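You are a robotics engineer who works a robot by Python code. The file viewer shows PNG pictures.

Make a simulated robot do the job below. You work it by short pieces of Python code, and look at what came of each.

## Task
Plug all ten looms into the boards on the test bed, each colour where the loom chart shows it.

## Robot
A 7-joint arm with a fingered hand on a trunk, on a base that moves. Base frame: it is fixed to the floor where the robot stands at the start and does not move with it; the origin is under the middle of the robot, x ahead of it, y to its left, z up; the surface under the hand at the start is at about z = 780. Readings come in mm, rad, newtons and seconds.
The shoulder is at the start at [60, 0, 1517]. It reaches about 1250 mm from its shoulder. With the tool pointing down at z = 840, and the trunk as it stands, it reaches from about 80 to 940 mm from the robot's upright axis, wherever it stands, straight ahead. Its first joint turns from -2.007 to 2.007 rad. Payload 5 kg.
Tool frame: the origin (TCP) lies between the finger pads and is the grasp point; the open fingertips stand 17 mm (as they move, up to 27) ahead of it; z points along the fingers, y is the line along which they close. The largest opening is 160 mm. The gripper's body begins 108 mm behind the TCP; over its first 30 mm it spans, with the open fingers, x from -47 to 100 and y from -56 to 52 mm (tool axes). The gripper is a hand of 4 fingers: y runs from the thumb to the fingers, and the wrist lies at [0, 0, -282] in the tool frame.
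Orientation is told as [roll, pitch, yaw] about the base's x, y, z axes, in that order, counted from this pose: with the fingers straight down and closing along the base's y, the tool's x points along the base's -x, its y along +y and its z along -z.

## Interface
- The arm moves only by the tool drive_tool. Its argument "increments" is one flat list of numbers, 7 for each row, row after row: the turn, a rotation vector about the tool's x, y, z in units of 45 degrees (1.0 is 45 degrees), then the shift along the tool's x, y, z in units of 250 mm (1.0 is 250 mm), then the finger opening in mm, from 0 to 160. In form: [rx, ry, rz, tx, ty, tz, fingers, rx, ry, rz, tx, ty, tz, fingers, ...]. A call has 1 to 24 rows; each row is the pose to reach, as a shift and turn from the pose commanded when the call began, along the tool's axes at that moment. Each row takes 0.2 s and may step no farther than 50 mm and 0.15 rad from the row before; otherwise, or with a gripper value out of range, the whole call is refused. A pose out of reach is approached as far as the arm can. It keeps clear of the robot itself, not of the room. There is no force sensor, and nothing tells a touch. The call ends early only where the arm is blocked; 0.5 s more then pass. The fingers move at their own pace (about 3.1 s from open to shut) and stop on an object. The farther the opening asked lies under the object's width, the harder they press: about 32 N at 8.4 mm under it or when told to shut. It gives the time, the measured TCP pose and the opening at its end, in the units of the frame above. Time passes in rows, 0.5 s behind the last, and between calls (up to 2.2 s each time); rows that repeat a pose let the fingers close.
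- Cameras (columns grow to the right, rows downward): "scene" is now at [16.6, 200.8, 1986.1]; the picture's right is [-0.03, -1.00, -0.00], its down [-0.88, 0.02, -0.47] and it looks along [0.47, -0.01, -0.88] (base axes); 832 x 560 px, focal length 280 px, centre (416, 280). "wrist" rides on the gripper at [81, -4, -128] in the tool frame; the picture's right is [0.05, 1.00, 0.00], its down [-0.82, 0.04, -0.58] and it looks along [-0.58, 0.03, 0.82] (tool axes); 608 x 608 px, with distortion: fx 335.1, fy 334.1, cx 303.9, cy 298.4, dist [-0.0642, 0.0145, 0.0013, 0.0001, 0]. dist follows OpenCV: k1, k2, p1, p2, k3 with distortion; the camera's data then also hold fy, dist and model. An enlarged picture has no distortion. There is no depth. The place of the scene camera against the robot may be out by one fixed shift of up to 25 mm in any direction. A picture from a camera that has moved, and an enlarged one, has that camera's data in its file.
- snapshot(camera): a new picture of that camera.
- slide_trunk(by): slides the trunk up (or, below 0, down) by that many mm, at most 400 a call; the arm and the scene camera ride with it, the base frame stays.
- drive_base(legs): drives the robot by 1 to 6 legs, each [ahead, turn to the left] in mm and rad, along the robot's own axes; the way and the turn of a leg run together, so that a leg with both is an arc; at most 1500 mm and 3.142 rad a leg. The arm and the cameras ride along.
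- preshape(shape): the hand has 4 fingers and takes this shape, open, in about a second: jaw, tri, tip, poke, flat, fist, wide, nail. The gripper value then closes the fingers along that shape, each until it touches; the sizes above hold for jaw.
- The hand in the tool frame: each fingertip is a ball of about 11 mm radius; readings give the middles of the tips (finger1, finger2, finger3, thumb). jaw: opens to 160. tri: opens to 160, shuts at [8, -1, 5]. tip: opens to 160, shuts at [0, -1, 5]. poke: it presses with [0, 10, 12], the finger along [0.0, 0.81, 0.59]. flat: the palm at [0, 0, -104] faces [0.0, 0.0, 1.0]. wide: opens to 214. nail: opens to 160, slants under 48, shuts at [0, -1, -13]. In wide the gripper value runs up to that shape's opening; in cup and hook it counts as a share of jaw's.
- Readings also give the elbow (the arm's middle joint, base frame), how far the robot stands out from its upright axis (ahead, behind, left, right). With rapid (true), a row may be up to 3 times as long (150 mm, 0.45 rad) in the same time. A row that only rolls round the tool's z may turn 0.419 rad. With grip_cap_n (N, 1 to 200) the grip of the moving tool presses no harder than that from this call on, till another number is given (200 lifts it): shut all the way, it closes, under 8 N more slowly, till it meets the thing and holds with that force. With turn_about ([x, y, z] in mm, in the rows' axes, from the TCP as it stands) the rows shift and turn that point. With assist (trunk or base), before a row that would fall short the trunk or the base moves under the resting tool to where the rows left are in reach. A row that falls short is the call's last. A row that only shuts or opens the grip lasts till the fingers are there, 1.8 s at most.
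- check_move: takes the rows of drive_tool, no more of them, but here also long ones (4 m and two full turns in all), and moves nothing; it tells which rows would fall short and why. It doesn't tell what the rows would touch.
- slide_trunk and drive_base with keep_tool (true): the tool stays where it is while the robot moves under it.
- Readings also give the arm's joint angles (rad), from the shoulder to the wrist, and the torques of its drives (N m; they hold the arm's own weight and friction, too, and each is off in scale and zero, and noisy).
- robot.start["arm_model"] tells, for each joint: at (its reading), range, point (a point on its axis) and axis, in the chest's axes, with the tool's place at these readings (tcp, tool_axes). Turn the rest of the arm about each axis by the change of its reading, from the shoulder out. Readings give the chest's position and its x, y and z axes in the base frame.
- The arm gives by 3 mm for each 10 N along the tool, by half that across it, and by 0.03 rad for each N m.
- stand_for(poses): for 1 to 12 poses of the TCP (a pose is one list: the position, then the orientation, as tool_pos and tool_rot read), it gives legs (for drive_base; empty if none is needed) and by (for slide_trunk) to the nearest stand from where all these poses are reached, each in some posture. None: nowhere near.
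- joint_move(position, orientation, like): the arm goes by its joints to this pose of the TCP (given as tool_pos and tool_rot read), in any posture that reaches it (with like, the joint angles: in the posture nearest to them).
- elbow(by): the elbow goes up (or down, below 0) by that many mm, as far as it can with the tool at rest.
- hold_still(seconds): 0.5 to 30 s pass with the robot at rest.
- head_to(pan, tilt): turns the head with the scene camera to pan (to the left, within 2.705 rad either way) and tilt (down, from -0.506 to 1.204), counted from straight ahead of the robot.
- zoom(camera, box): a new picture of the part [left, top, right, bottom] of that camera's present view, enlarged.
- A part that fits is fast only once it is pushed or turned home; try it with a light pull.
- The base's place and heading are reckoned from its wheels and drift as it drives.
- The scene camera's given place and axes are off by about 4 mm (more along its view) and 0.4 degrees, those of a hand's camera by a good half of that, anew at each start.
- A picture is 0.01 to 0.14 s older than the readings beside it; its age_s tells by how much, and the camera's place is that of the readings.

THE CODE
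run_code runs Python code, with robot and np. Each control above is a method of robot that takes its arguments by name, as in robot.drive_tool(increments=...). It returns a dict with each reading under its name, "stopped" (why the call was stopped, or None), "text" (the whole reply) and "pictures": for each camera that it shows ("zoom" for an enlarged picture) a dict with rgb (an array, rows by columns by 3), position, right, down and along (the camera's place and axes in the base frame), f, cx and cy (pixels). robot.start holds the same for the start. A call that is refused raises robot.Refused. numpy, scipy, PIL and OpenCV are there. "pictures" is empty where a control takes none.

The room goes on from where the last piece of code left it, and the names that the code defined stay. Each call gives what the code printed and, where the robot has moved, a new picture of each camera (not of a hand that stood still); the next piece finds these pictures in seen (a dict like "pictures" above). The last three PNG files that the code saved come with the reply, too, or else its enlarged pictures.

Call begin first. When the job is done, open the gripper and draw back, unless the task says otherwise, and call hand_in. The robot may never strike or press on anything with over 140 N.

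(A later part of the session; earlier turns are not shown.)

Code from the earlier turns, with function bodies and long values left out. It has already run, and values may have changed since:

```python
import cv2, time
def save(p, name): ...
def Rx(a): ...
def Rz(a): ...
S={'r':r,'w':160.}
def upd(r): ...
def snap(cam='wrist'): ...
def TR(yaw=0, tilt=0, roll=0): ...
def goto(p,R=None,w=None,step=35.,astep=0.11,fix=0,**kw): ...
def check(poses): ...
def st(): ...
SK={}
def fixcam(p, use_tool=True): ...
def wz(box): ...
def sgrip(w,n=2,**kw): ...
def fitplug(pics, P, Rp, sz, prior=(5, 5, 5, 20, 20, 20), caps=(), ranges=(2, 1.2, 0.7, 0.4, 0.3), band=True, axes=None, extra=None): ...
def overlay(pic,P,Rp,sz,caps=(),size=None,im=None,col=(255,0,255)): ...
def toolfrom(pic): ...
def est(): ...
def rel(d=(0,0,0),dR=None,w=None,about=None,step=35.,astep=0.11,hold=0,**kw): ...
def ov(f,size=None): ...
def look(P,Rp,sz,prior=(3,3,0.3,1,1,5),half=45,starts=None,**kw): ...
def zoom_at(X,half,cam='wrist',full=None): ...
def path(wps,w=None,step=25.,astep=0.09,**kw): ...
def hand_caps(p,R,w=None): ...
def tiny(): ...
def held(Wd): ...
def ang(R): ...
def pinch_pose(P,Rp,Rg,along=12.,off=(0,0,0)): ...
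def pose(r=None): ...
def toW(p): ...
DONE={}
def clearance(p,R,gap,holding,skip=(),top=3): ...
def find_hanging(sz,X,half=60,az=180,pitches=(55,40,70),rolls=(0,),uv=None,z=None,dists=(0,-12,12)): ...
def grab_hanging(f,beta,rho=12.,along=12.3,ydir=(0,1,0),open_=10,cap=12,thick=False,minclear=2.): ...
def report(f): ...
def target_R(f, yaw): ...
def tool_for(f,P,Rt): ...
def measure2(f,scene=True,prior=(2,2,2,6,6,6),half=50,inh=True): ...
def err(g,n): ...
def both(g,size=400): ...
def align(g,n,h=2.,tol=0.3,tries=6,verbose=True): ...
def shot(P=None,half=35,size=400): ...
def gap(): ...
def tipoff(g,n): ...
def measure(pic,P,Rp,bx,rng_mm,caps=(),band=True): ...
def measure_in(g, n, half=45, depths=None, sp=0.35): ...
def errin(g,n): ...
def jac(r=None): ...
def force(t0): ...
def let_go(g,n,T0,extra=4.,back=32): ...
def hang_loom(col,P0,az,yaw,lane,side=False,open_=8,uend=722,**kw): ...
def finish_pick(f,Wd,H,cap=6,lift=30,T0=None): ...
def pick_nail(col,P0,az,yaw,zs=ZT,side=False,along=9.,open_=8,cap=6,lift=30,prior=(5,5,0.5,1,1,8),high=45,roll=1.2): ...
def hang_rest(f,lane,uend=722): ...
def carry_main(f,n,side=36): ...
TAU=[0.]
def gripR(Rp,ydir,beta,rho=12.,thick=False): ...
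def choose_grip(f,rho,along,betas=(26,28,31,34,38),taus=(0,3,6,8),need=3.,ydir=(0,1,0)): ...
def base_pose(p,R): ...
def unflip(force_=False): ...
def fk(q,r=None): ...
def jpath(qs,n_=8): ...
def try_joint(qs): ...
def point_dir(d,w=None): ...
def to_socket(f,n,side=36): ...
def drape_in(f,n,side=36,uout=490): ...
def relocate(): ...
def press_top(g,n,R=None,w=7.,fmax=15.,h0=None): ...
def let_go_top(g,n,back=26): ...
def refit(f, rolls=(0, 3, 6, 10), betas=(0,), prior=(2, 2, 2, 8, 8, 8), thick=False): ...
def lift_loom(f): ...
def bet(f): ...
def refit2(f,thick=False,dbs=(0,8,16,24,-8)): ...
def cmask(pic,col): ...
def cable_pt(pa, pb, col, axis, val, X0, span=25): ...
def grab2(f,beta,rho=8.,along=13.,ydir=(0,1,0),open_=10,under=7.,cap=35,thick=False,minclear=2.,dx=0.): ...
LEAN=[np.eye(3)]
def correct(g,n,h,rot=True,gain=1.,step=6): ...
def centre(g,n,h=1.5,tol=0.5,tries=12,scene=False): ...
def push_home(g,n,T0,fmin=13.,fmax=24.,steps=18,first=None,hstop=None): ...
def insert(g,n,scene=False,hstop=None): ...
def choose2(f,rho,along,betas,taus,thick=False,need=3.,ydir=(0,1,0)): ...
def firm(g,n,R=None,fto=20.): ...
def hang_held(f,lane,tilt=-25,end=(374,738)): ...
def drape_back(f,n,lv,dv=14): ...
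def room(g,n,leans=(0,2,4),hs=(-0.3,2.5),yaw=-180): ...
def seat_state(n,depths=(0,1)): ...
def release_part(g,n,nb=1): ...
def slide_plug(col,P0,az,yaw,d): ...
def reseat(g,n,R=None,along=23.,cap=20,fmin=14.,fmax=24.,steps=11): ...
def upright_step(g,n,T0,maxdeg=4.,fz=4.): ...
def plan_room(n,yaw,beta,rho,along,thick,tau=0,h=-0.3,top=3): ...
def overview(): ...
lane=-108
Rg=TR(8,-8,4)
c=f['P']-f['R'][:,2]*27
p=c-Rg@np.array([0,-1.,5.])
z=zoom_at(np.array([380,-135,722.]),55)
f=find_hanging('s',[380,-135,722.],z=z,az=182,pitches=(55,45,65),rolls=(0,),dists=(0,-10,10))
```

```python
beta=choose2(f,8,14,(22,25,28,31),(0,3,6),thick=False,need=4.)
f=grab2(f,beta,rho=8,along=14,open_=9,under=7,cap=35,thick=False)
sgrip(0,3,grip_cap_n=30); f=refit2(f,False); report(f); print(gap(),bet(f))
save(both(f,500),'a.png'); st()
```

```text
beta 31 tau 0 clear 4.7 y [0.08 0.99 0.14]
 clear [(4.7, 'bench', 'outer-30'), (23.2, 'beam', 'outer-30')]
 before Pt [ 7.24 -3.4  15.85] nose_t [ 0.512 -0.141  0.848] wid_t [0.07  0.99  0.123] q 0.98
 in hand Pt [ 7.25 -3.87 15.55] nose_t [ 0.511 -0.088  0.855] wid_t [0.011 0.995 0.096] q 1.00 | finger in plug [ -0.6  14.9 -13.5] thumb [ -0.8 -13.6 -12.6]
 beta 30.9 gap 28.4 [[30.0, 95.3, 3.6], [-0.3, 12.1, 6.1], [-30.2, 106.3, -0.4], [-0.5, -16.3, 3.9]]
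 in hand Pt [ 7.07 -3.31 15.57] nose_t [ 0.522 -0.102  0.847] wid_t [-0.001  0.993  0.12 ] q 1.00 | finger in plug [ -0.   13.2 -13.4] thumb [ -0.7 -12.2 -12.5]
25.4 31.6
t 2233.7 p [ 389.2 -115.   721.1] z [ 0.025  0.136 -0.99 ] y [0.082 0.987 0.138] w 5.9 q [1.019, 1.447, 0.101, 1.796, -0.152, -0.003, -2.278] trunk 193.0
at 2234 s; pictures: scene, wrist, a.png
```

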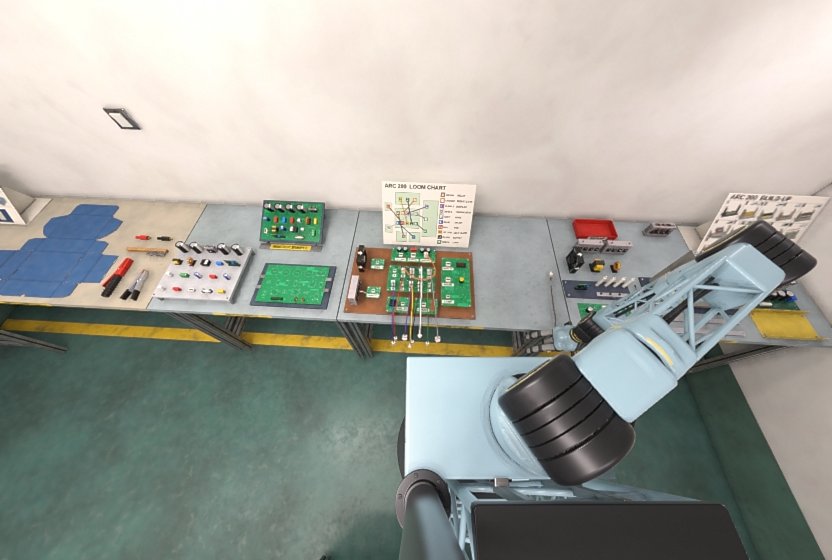

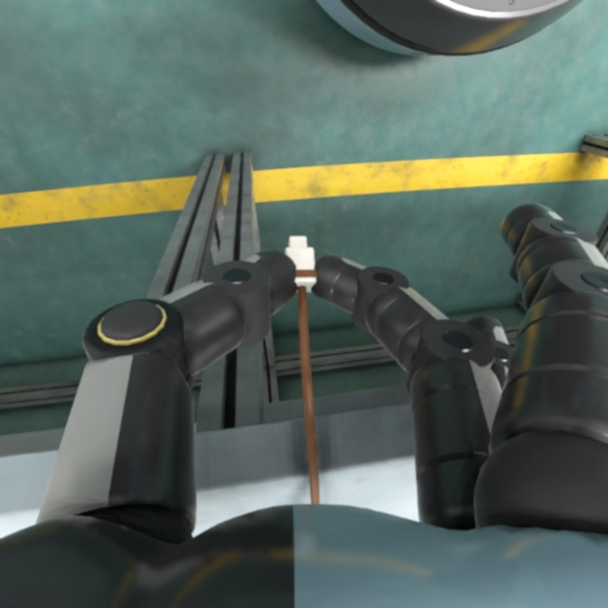

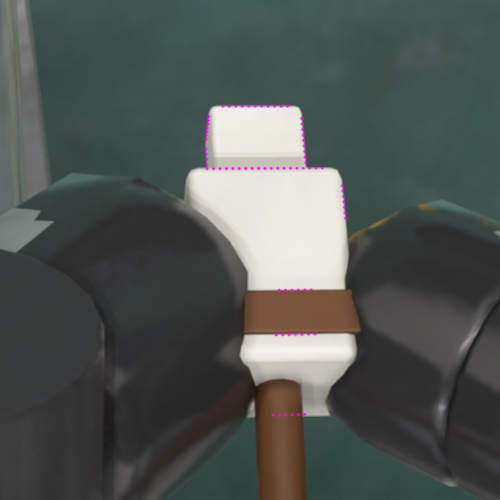

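```python
room(f,'A',leans=(0,3.5),hs=(-0.3,2.5,4.5))
v=-115
path([([378,v,770],None),([375,v,820],TR(0,0,4)),([470,v,950],TR(0,15)),([600,v+10,1120],None)],step=16); held(11)
f=refit2(f,False); report(f); print(gap(),bet(f))
path([([610,100,1200],TR(-40,12)),([590,220,1230],TR(-100,8)),([540,400,1240],TR(-150,0))],step=18,astep=0.08); held(11)
f=refit2(f,False); report(f); print(gap(),bet(f))
z2=zoom_at([500,400,1000],80,'scene'); save(np.hstack([both(f,400),cv2.resize(z2['rgb'],(594,400))]),'a.png'); st()
```

```text
0 -0.3 [(-2.8, 'pB', 'finger'), (-1.4, 'parts1', 'outer+30'), (7.2, 'main', 'outer+30')]
0 2.5 [(-0.5, 'pB', 'finger'), (1.4, 'parts1', 'outer+30'), (10.0, 'main', 'outer+30')]
0 4.5 [(0.9, 'pB', 'finger'), (3.4, 'parts1', 'outer+30'), (12.0, 'main', 'outer+30')]
3.5 -0.3 [(-0.6, 'pB', 'finger'), (4.4, 'parts1', 'outer+30'), (11.1, 'main', 'thumb')]
3.5 2.5 [(1.5, 'pB', 'finger'), (7.2, 'parts1', 'outer+30'), (13.9, 'main', 'thumb')]
3.5 4.5 [(2.9, 'pB', 'finger'), (9.2, 'parts1', 'outer+30'), (14.7, 'pC', 'outer+30')]
 in hand Pt [ 8.78 -3.08 13.28] nose_t [ 0.73  -0.077  0.679] wid_t [0.011 0.995 0.1  ] q 0.91 | finger in plug [  0.4  13.9 -12.6] thumb [  0.1 -12.1 -11.9]
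25.9 47.1
 in hand Pt [12.05 -1.58  4.92] nose_t [ 1.     0.004 -0.002] wid_t [-0.004  0.998  0.068] q 0.87 | finger in plug [  0.1  13.3 -12. ] thumb [  0.3 -11.  -12.1]
24.3 90.1
t 2255.0 p [ 540.2  401.  1243.4] z [ 0.002 -0.003 -1.   ] y [ 0.501 -0.865  0.003] w 5.8 q [-0.939, 0.506, -0.778, 2.18, 0.581, 0.67, 0.859] trunk 193.0
at 2260 s; pictures: scene, wrist, a.png
```

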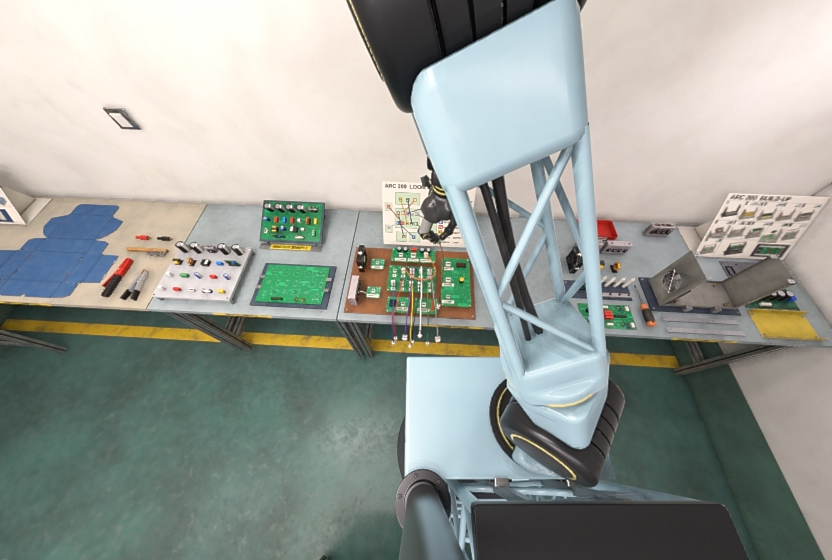

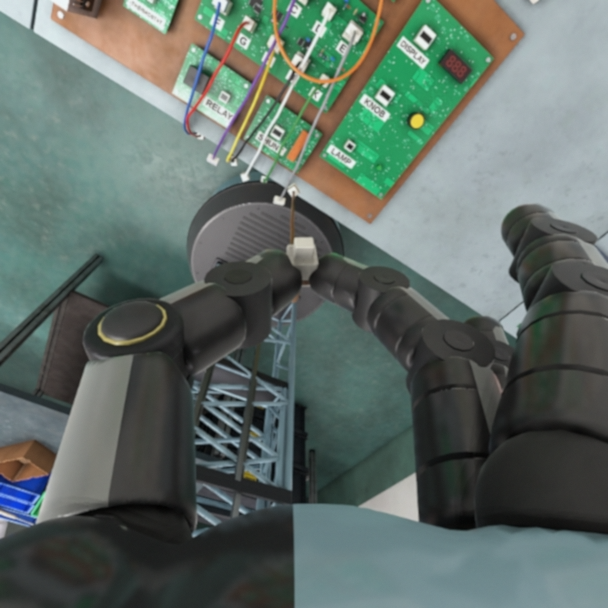

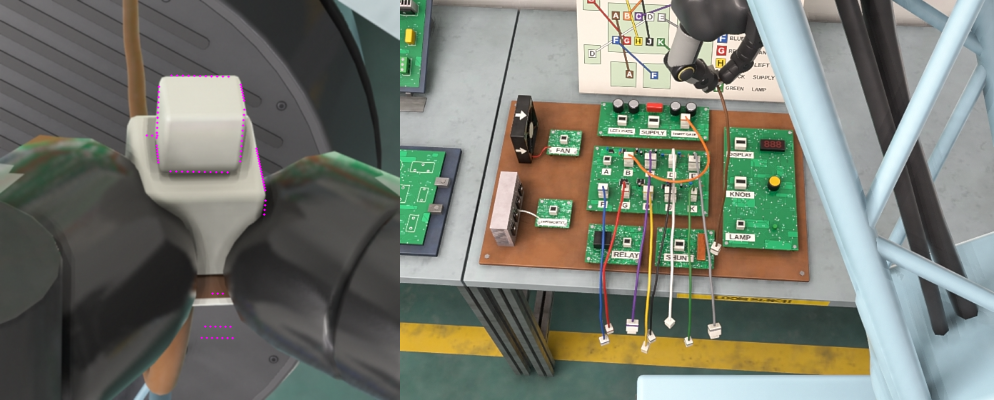

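```python
z1=wz([268,165,318,215])
path([([590,220,1230],TR(-100,0)),([620,110,1215],TR(-50,0))],step=18,astep=0.08); held(10); upd(robot.hold_still(seconds=1.0))
full=snap('wrist'); z3=wz([230,130,380,280]); z2=zoom_at([640,60,1000],50,'scene')
save(np.hstack([cv2.resize(z1['rgb'],(450,450)),cv2.resize(z3['rgb'],(450,450)),cv2.resize(z2['rgb'],(668,450))]),'a.png'); st(); print(gap())
```

```text
t 2268.9 p [ 621.   110.3 1213.6] z [-0.002 -0.003 -1.   ] y [ 0.764  0.645 -0.003] w 5.8 q [0.009, 0.539, -0.305, 2.03, 0.271, 0.613, -1.138] trunk 193.0
24.3
at 2269 s; pictures: scene, wrist, a.png
```

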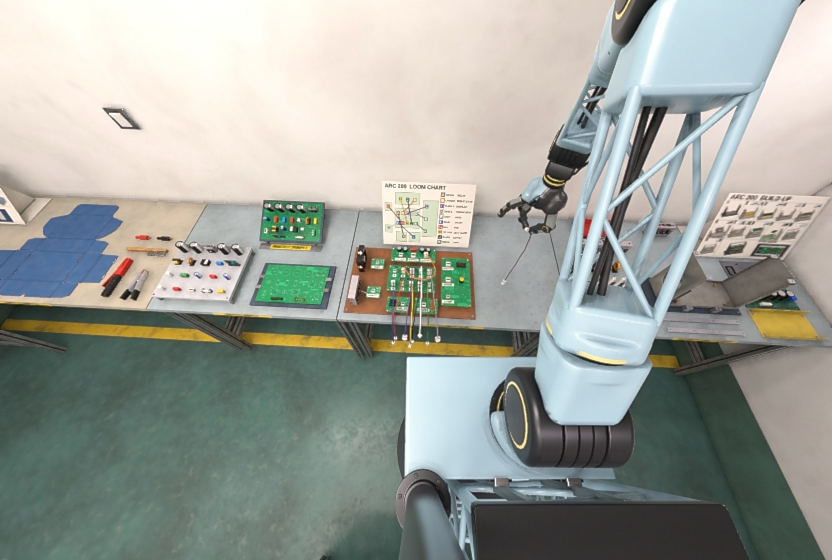

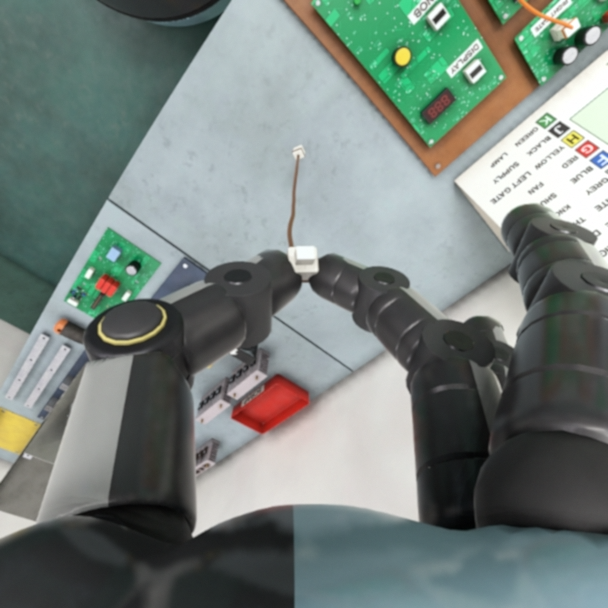

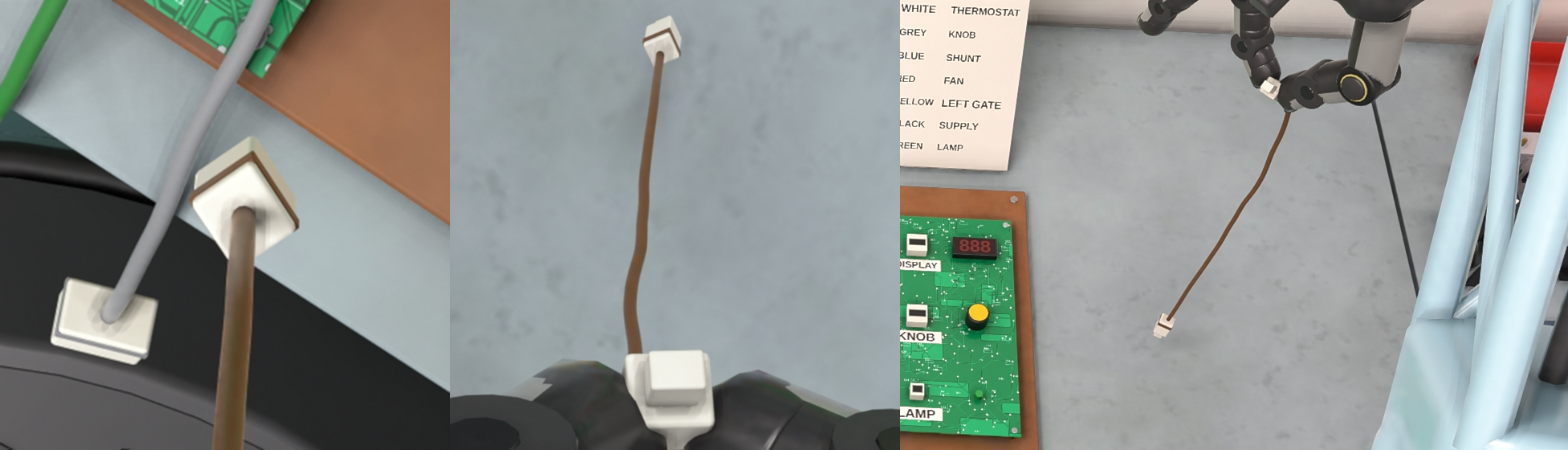

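```python
lane=110
goto([520,lane,1200],TR(0),step=18); goto([410,lane,1190],TR(0),step=16); upd(robot.hold_still(seconds=1.0)); held(10)
path([([410,lane,1065],None),([480,lane,1035],None),([580,lane,960],None),([660,lane,860],None),([700,lane,825],TR(0,0,8))],step=14); held(10)
goto([708,lane,808],TR(0,0,8),step=8,fix=1); p,R=est(); rel([0,0,799.5-p[2]],step=4)
sgrip(22,4); rel([0,0,110],step=25); upd(robot.elbow(by=300))
goto([430,lane,900],TR(0),w=32); goto([380,lane,800],TR(0,-5),w=32)
z=zoom_at(np.array([392,lane,700.]),55); save(z,'a.png'); st()
```

```text
t 2298.1 p [379.3 111.3 801. ] z [ 0.093 -0.006 -0.996] y [-0.004  1.    -0.006] w 32.2 q [0.499, 1.351, 0.058, 2.278, 0.04, -0.574, -2.037] trunk 193.0
at 2298 s; pictures: scene, wrist, a.png
```

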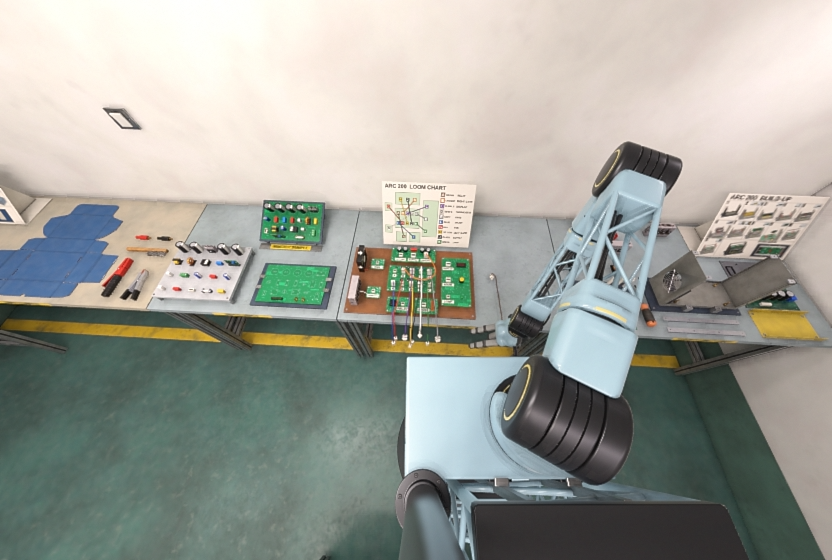

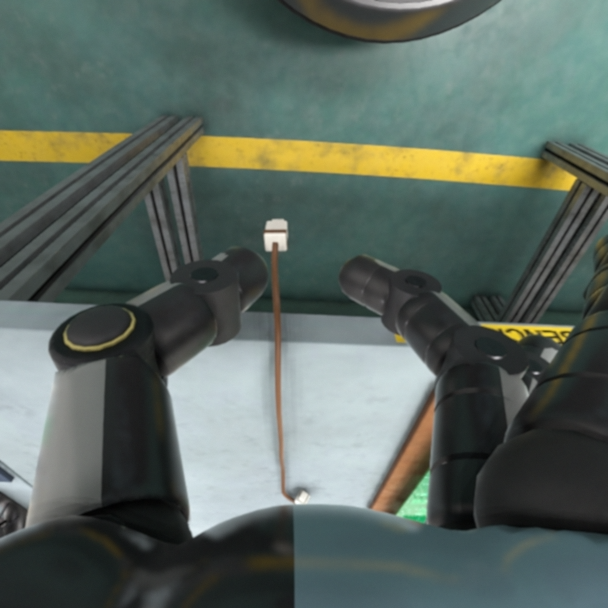

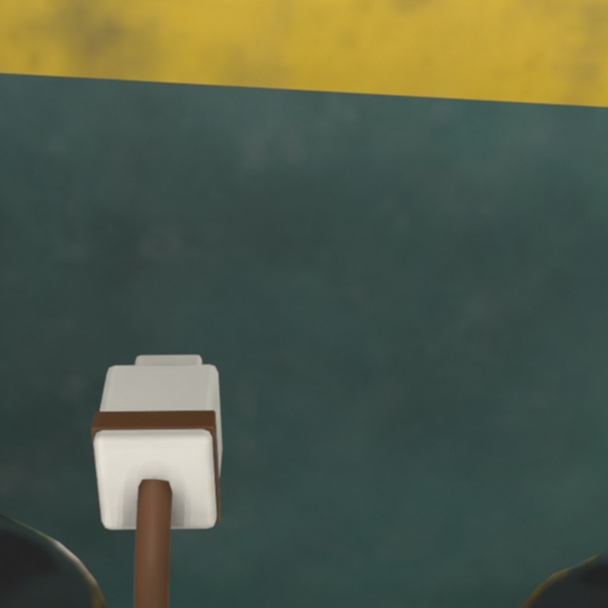

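```python
za=zoom_at(np.array([402,97,695.]),35); rel([12,-14,-35],step=20); zb=zoom_at(np.array([402,97,695.]),40)
res=[]
for ro in (0,90):
    f1=find_hanging('s',[402,97,695.],z=za,pitches=(89,80),rolls=(ro,),dists=(0,-12,12))
    p,R=toolfrom(zb); h=fitplug([za,zb],f1['P'],f1['R'],'s',prior=(8,8,8,6,6,6),caps=hand_caps(p,R),ranges=(2,1.2,0.7,0.4,0.3,0.2))
    print(ro,h['P'].round(1),ang(h['R']),h['q'],{k:v for k,v in h.items() if k not in ('P','R') and np.isscalar(v)}); res.append(h)
save(np.hstack([overlay(zb,h['P'],h['R'],'s',[],600) for h in res]),'a.png')
```

```text
 hanging [393.9  93.3 724.2] nose [-0.02 -0.01 -1.  ] pitch 88.7 az -143.9 | wid [-0.06  1.   -0.01] 0.81
0 [393.9  93.3 724.2] nose [-0.02 -0.01 -1.  ] pitch 89.0 az -162.2 | wid [-0.06  1.   -0.  ] 0.748250009285983 {'q': 0.748250009285983, 'n': 269}
 hanging [387.4  94.1 734.6] nose [-0.08 -0.01 -1.  ] pitch 85.6 az -170.6 | wid [ 1.    0.05 -0.08] 0.74
90 [391.   93.7 727.4] nose [-0.1   0.01 -0.99] pitch 84.2 az 176.6 | wid [ 0.99  0.08 -0.1 ] 0.5757462432238701 {'q': 0.5757462432238701, 'n': 282}
at 2300 s; pictures: scene, wrist, a.png
```

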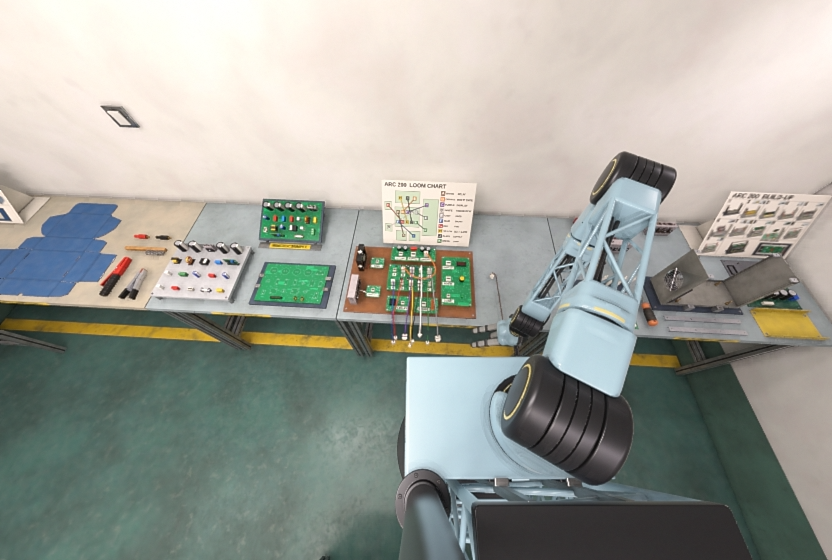

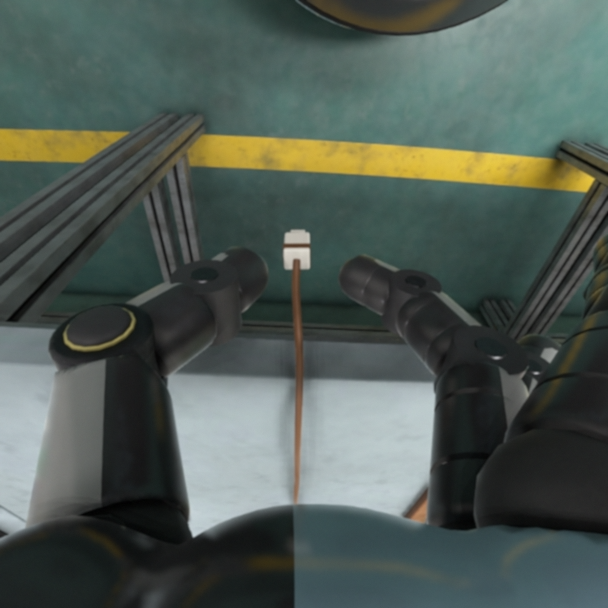

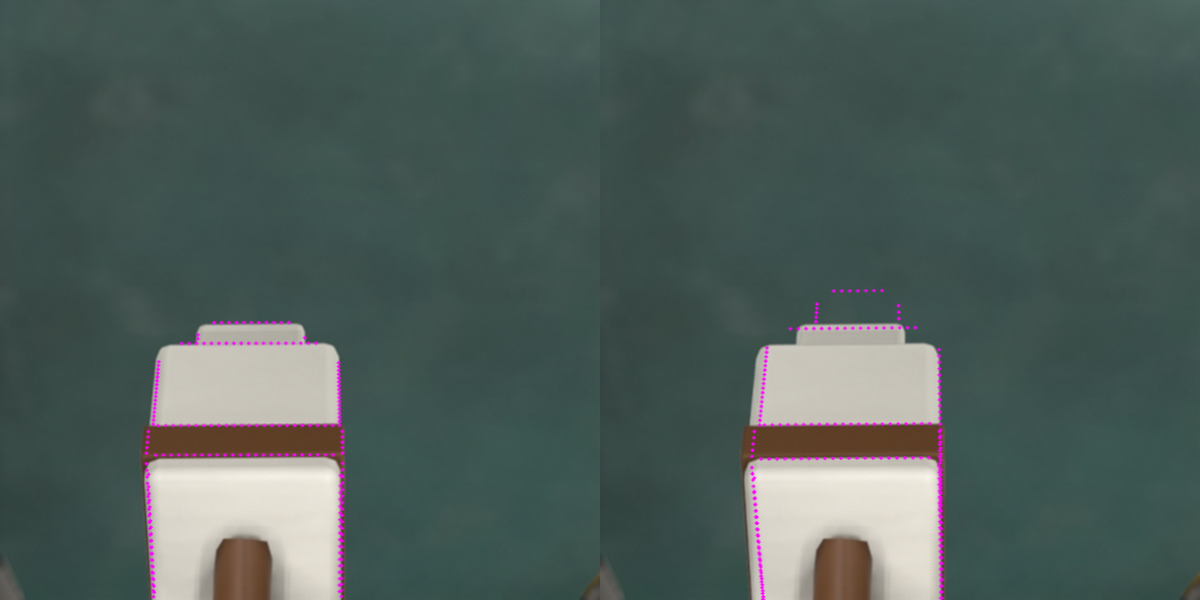

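```python
f=look(res[0]['P'],res[0]['R'],'s',prior=(4,4,4,6,6,6)); print(f['P'].round(1),ang(f['R']),f['q'])
beta=choose2(f,8,15,(18,22,26),(0,3,6),thick=False,need=4.)
f=grab2(f,beta,rho=8,along=15,open_=9,under=6,cap=16,thick=False)
room(f,'A',leans=(0,3.5),hs=(-0.3,2.5))
save(both(f,500),'a.png'); st()
```

```text
[393.3  93.2 725.6] nose [-0.02  0.   -1.  ] pitch 89.1 az 177.9 | wid [-0.07  1.    0.  ] 0.9624060150375939
 beta 18 tau 0 clear 16.9 y [-0.07  0.99  0.14]
 clear [(24.5, 'bench', 'outer-30'), (50.3, 'beam', 'outer-30')]
 before Pt [ 4.3  -3.33 18.91] nose_t [ 0.307 -0.135  0.942] wid_t [0.043 0.991 0.128] q 0.96
 in hand Pt [ 4.28 -1.62 17.73] nose_t [ 0.301 -0.107  0.948] wid_t [0.032 0.994 0.102] q 1.00 | finger in plug [ -0.5  14.3 -14.3] thumb [  0.1 -15.9 -12.9]
 beta 17.6 gap 30.1 [[29.5, 98.2, 2.6], [0.3, 14.1, 5.0], [-30.8, 96.0, 4.2], [0.3, -16.0, 2.4]]
0 -0.3 [(-1.7, 'pB', 'finger'), (6.3, 'parts1', 'outer+30'), (11.7, 'pC', 'outer+30')]
0 2.5 [(0.3, 'pB', 'finger'), (9.1, 'parts1', 'outer+30'), (11.7, 'pC', 'outer+30')]
3.5 -0.3 [(0.4, 'pB', 'finger'), (8.2, 'parts1', 'thumb'), (11.1, 'main', 'thumb')]
3.5 2.5 [(2.4, 'pB', 'finger'), (10.3, 'parts1', 'thumb'), (12.2, 'pC', 'outer+30')]
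t 2306.1 p [393.   95.  746.9] z [ 0.299  0.148 -0.943] y [-0.068  0.989  0.134] w 11.6 q [0.806, 1.508, 0.099, 2.169, -0.344, -0.691, -2.082] trunk 195.0
at 2306 s; pictures: scene, wrist, a.png
```

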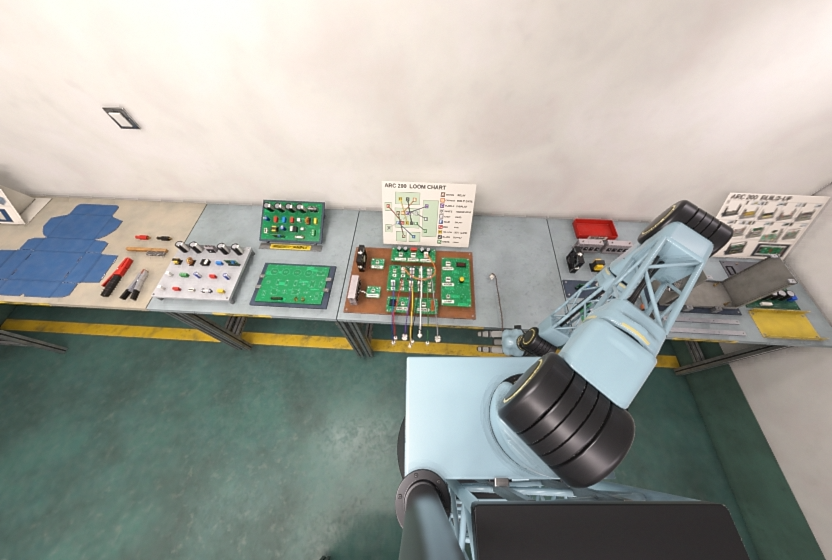

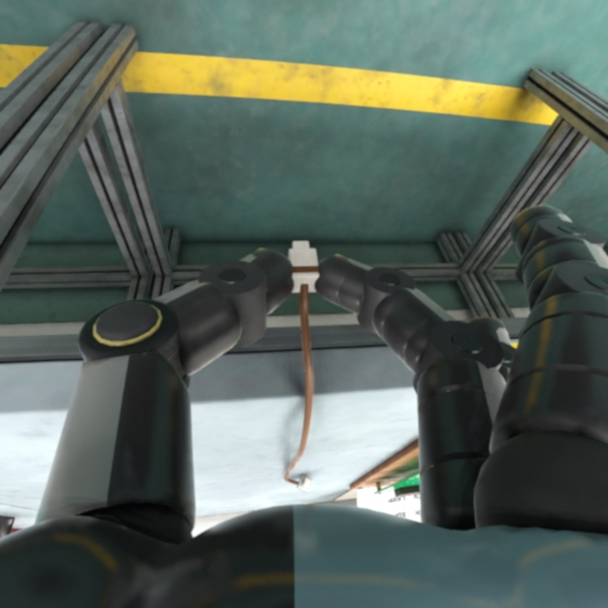

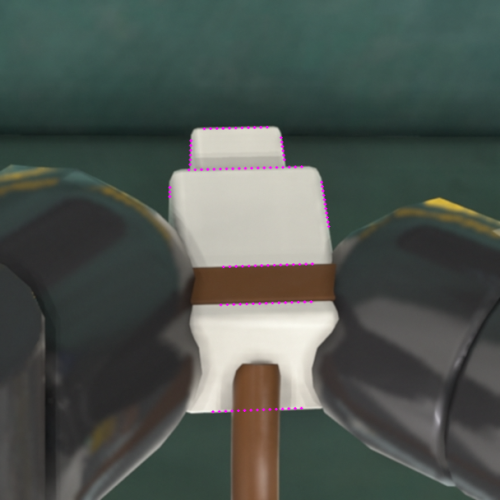

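```python
v=95
path([([382,v,780],None),([385,v,830],TR(0,-8)),([470,v+5,950],TR(0,5)),([600,v+15,1120],TR(0,5))],step=16); held(12.)
path([([620,v+15,1270],TR(0,0))],step=16); held(12.); upd(robot.hold_still(seconds=0.8))
f=refit2(f,False); report(f); print(gap(),bet(f))
if abs(bet(f)-18)>6 or f['Pt'][2]>20.5: save(both(f,500),'a.png'); raise RuntimeError('moved in the grip')
lv=648
path([([600,220,1275],TR(-60,0)),([540,420,1280],TR(-115,0)),([440,lv,1275],TR(-160,0))],step=22,astep=0.09); held(12.)
Rt,Rp=target_R(f,-180); Rd=Rz(15)@Rt
goto([418,lv,1180],Rd,step=16); upd(robot.hold_still(seconds=1.0)); goto([420,lv,1060],Rd,step=14); held(12.); upd(robot.hold_still(seconds=0.8))
f=refit2(f,False); report(f); print(gap(),bet(f))
z2=zoom_at([480,580,800],60,'scene'); save(np.hstack([both(f,400),cv2.resize(z2['rgb'],(594,400))]),'a.png'); st()
```

```text
in hand Pt [ 3.81 -1.51 18.64] nose_t [ 0.302 -0.092  0.949] wid_t [0.037 0.996 0.085] q 0.96 | finger in plug [  0.1  14.3 -14.8] thumb [  1.  -15.8 -13.8]
30.1 17.6
 in hand Pt [ 4.58 -1.43 17.65] nose_t [ 0.307 -0.107  0.946] wid_t [0.027 0.994 0.104] q 0.98 | finger in plug [ -0.6  14.1 -14.3] thumb [ -0.2 -16.  -12.8]
30.1 18.0
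t 2333.0 p [ 420.6  646.4 1061.4] z [-0.269 -0.161 -0.95 ] y [ 0.248 -0.964  0.093] w 11.1 q [-1.166, 0.962, -0.543, 1.84, 0.7, 0.895, 1.58] trunk 195.0
at 2333 s; pictures: scene, wrist, a.png
```

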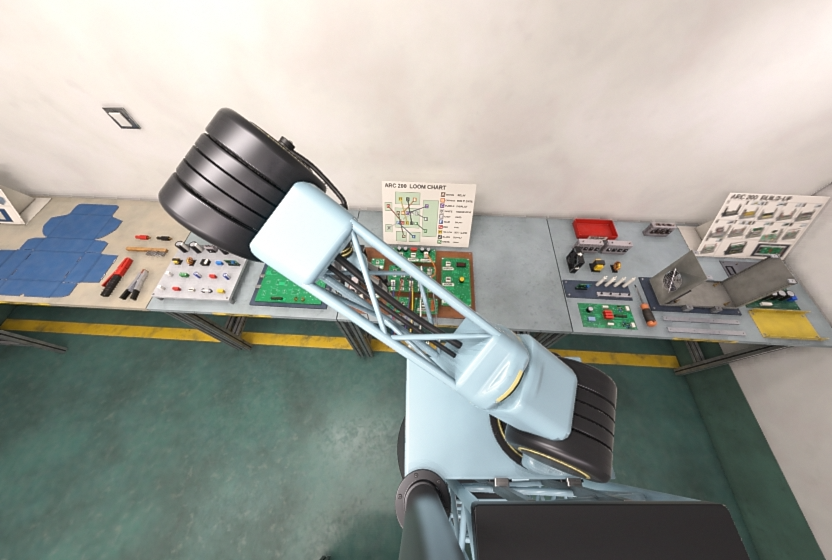

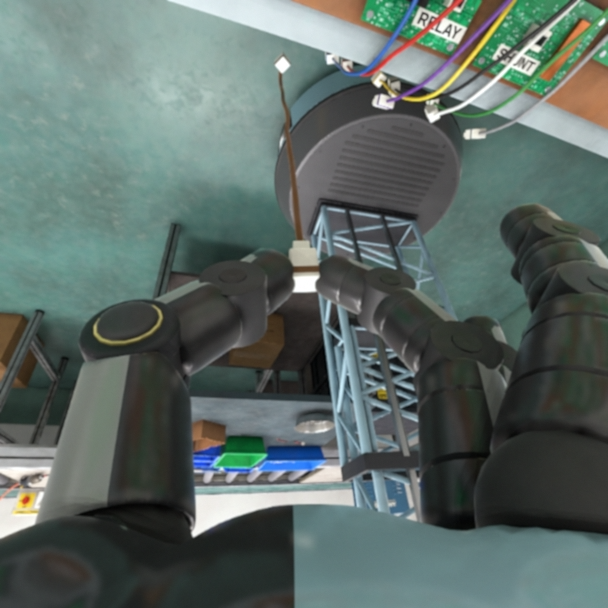

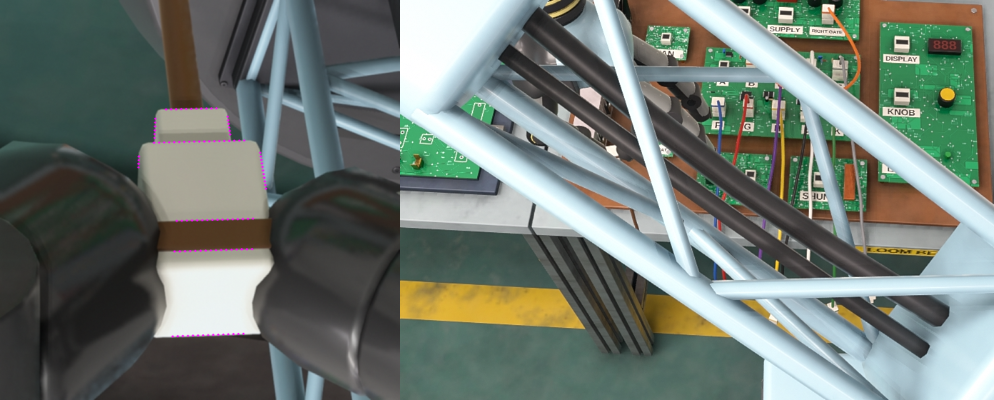

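```python
n='A'; X=SK[n]; Rt,Rp=target_R(f,-180); LEAN[0]=Rx(-3.)
print(check([(tool_for(f,X+[0,0,40],Rt),Rt),(tool_for(f,X+[0,0,-8],Rt),Rt)])[:200])
path([([490,645,1035],Rz(10)@Rt),([575,628,995],Rt),([655,605,935],Rt)],step=15); held(12.)
upd(robot.slide_trunk(by=-40,keep_tool=True))
goto(tool_for(f,X+[0,10,60],Rt),Rt,step=12,astep=0.06); goto(tool_for(f,X+[0,1,30],Rt),Rt,step=10,fix=1); held(12.)
g=measure2(f,False); print(err(g,n),bet(g)); report(g)
z2=zoom_at([600,580,800],50,'scene'); save(np.hstack([both(g,400),cv2.resize(z2['rgb'],(594,400))]),'a.png'); st()
```

```text
every row is in reach
fingertips at the last pose, as now bent (base frame): [[781.0, 354.0, 819.0], [765.0, 438.0, 819.0], [725.0, 364.0, 836.0], [770.0, 467.0, 817.0]]
tip off [-0.13  1.03 24.25] lean(u,v) -0.3 -0.5 yaw 0.1 q 0.98 loc (136, np.float64(0.1)) 17.5
 in hand Pt [ 4.57 -1.49 17.5 ] nose_t [ 0.3   -0.103  0.949] wid_t [0.025 0.995 0.1  ] q 0.98 | finger in plug [ -0.7  14.2 -14.1] thumb [ -0.4 -15.9 -12.8]
t 2343.0 p [682.2 576.7 863.8] z [-0.305 -0.11  -0.946] y [ 0.011 -0.994  0.112] w 11.1 q [-0.735, 1.433, -0.569, 1.148, 0.737, 1.105, 1.67] trunk 235.0
at 2343 s; pictures: scene, wrist, a.png
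```

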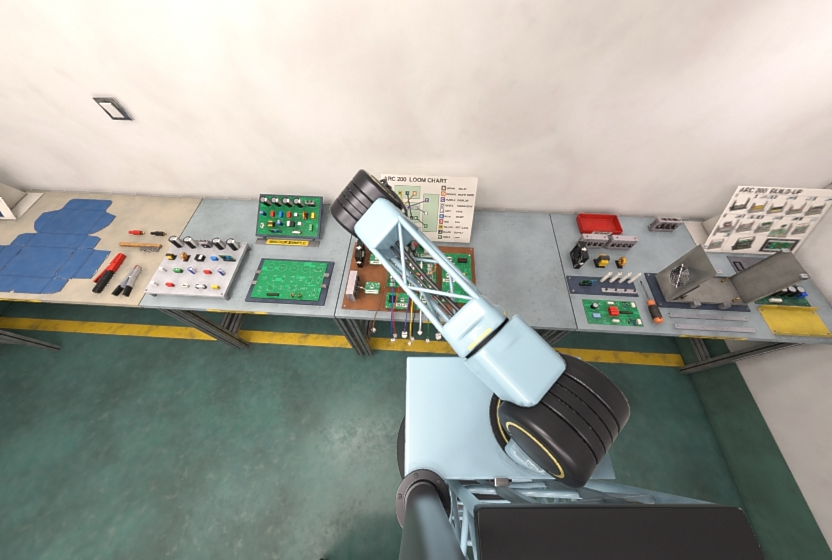

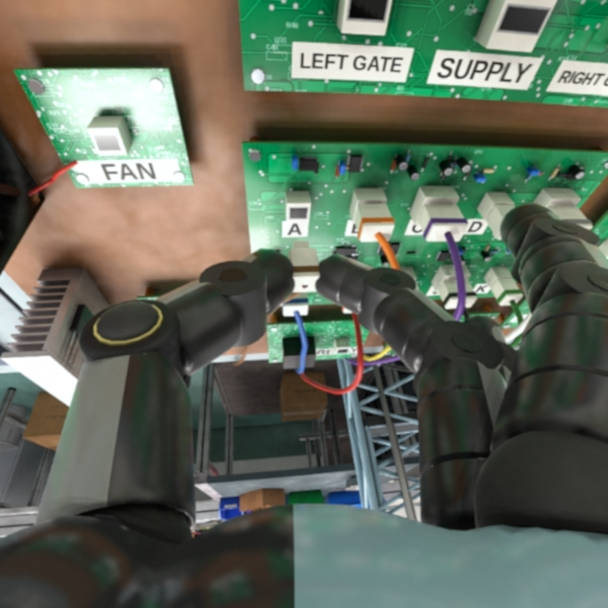

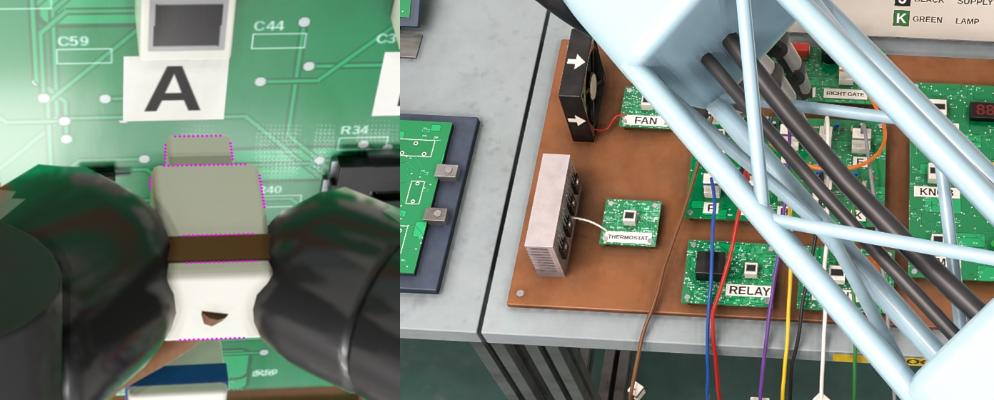

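```python
correct(g,n,10); g=measure2(g,False); print(err(g,n))
sgrip(0,3,grip_cap_n=22); g=measure2(g,False); print(err(g,n),gap(),bet(g)); report(g)
g,ok=insert(g,n,hstop=2.5); print(ok); save(ov(g,600),'a.png')
```

```text
tip off [ 0.62 -0.23  9.24] lean(u,v) -0.3 -3.0 yaw -0.0 q 0.96 loc (114, np.float64(0.12))
tip off [0.56 0.14 9.31] lean(u,v) -0.3 -3.0 yaw -0.1 q 0.97 loc (118, np.float64(0.12)) 30.1 17.5
 in hand Pt [ 4.62 -1.69 17.26] nose_t [ 0.3   -0.098  0.949] wid_t [0.021 0.995 0.096] q 0.97 | finger in plug [ -0.8  14.5 -13.8] thumb [ -0.5 -15.6 -12.7]
   tip off [-0.06 -0.49  1.51] lean(u,v) -0.2 -3.3 yaw 0.1 q 0.98 loc (107, np.float64(0.11))
   h 7.77 lean 0.4 -3.4 q 0.98 Pt [ 4.6 -1.6 17.5] gap 30.1 F [0.1 0.  0.8] (5.9, 'pB', 'finger')
   h 6.00 lean -0.2 -3.2 q 0.98 Pt [ 4.4 -1.5 17.5] gap 30.1 F [-0.3 -0.4  1.3] (4.8, 'pB', 'finger')
   h 5.34 lean -0.3 -3.6 q 1.00 Pt [ 4.3 -1.2 17.3] gap 30.1 F [ 0.5 -0.3  4.8] (4.2, 'pB', 'finger')
   h 3.97 lean -1.3 -4.2 q 1.00 Pt [ 3.9 -1.  17.2] gap 30.0 F [-0.6 -1.   6.9] (3.1, 'pB', 'finger')
   h 3.50 lean -0.5 -3.3 q 1.00 Pt [ 4.2 -1.2 16.9] gap 30.0 F [-0.2  0.2  9.4] (2.3, 'pB', 'finger')
   h 0.65 lean -0.6 -2.9 q 0.97 Pt [ 4.2 -1.3 16.9] gap 30.0 F [-0.1  0.7  7.1] (0.1, 'pB', 'finger')
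part
at 2351 s; pictures: scene, wrist, a.png
```

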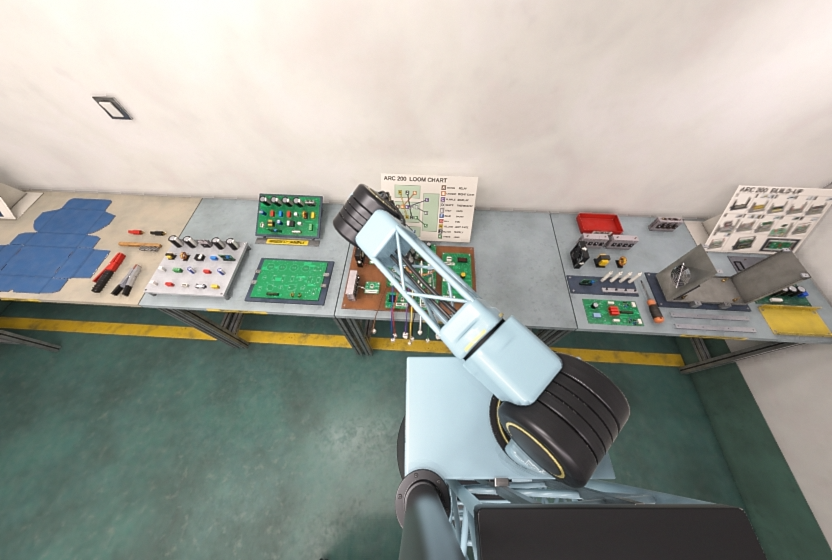

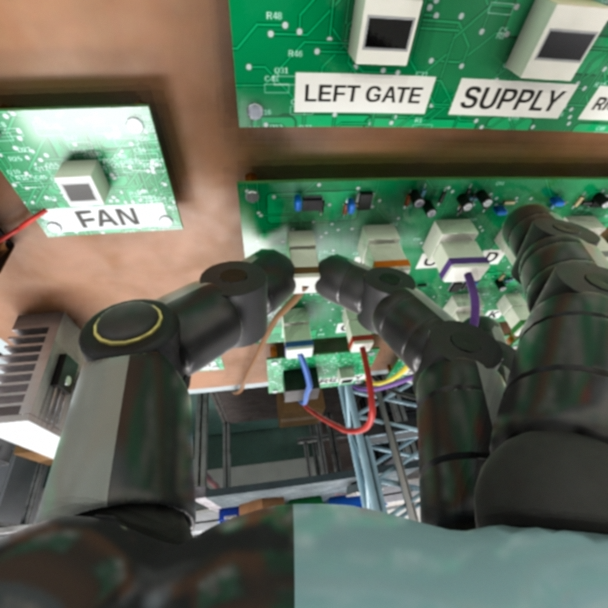

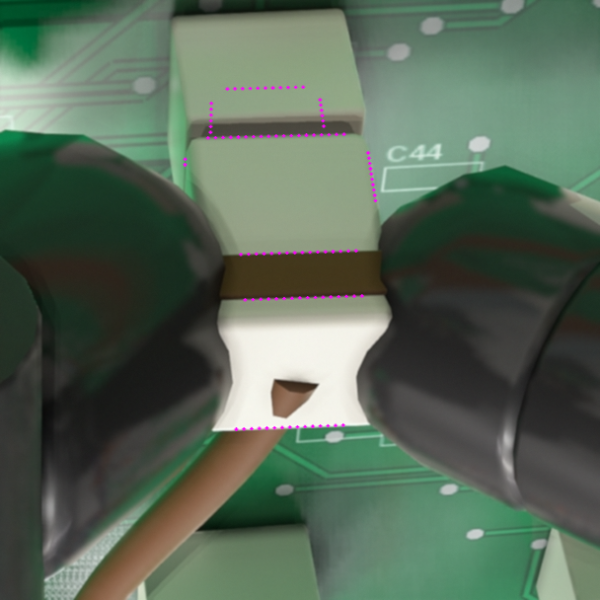

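```python
T0=g['T0']; LEAN[0]=Rx(-1.5)
g,ok=push_home(g,n,T0,fmin=12.,fmax=16.,steps=3); print(ok)
LEAN[0]=np.eye(3)
F=force(T0)
if F[2]>7: rel([0,0,min(3,0.28*(F[2]-4))],step=3)
g=release_part(g,n,nb=1); DONE['A']=g['h']; gB=seat_state('B')
save(np.hstack([ov(g,500),ov(gB,500)]),'a.png')
```

```text
h -0.27 lean -0.8 -2.4 q 0.92 Pt [ 4.2 -1.3 16.6] gap 30.0 F [-0.   0.7  9. ] (-0.7, 'pB', 'finger')
   h -0.38 lean -0.7 -1.8 q 0.96 Pt [ 4.2 -1.3 16.3] gap 30.0 F [ 0.2  0.9 12.1] (-1.0, 'pB', 'finger')
True
   open 37.1
   A h -0.33 lean 1.2 -0.2 q 0.92
   B h -0.13 lean 1.0 1.0 q 0.95
at 2358 s; pictures: scene, wrist, a.png
```

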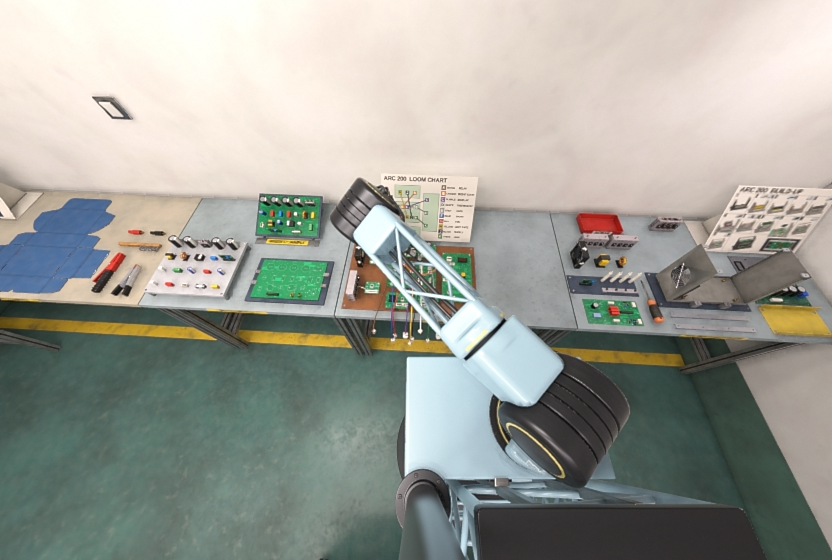

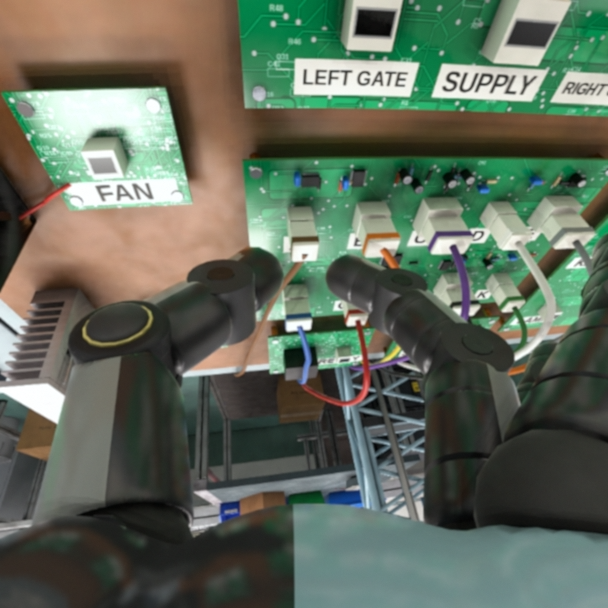

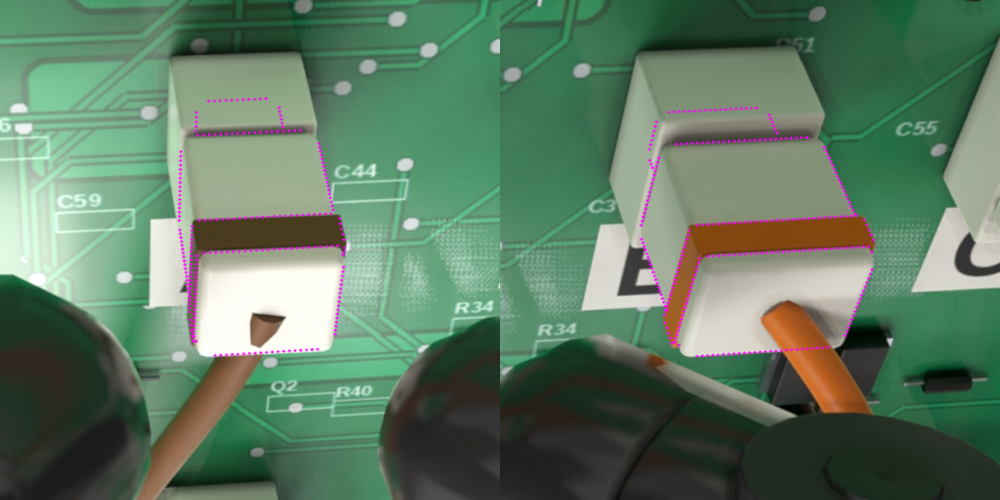

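```python
R=pose()[1]; rel(-R[:,2]*50+[0,0,20],step=15); rel([-20,0,90],step=25)
upd(robot.slide_trunk(by=65,keep_tool=True))
goto([520,520,1040],TR(-90,0),step=30); goto([400,490,960],TR(0,-10),w=32,step=30); upd(robot.elbow(by=300)); goto([350,490,850],TR(0,-12),step=25)
pa=fixcam(snap()); z=wz([110,90,490,470]); save(z,'a.png'); st()
```

```text
t 2374.0 p [347.5 491.3 848.9] z [ 0.209  0.003 -0.978] y [0.001 1.    0.003] w 30.1 q [-0.915, 1.283, -0.105, 2.258, 0.138, -0.529, -0.744] trunk 170.0
at 2374 s; pictures: scene, wrist, a.png
```

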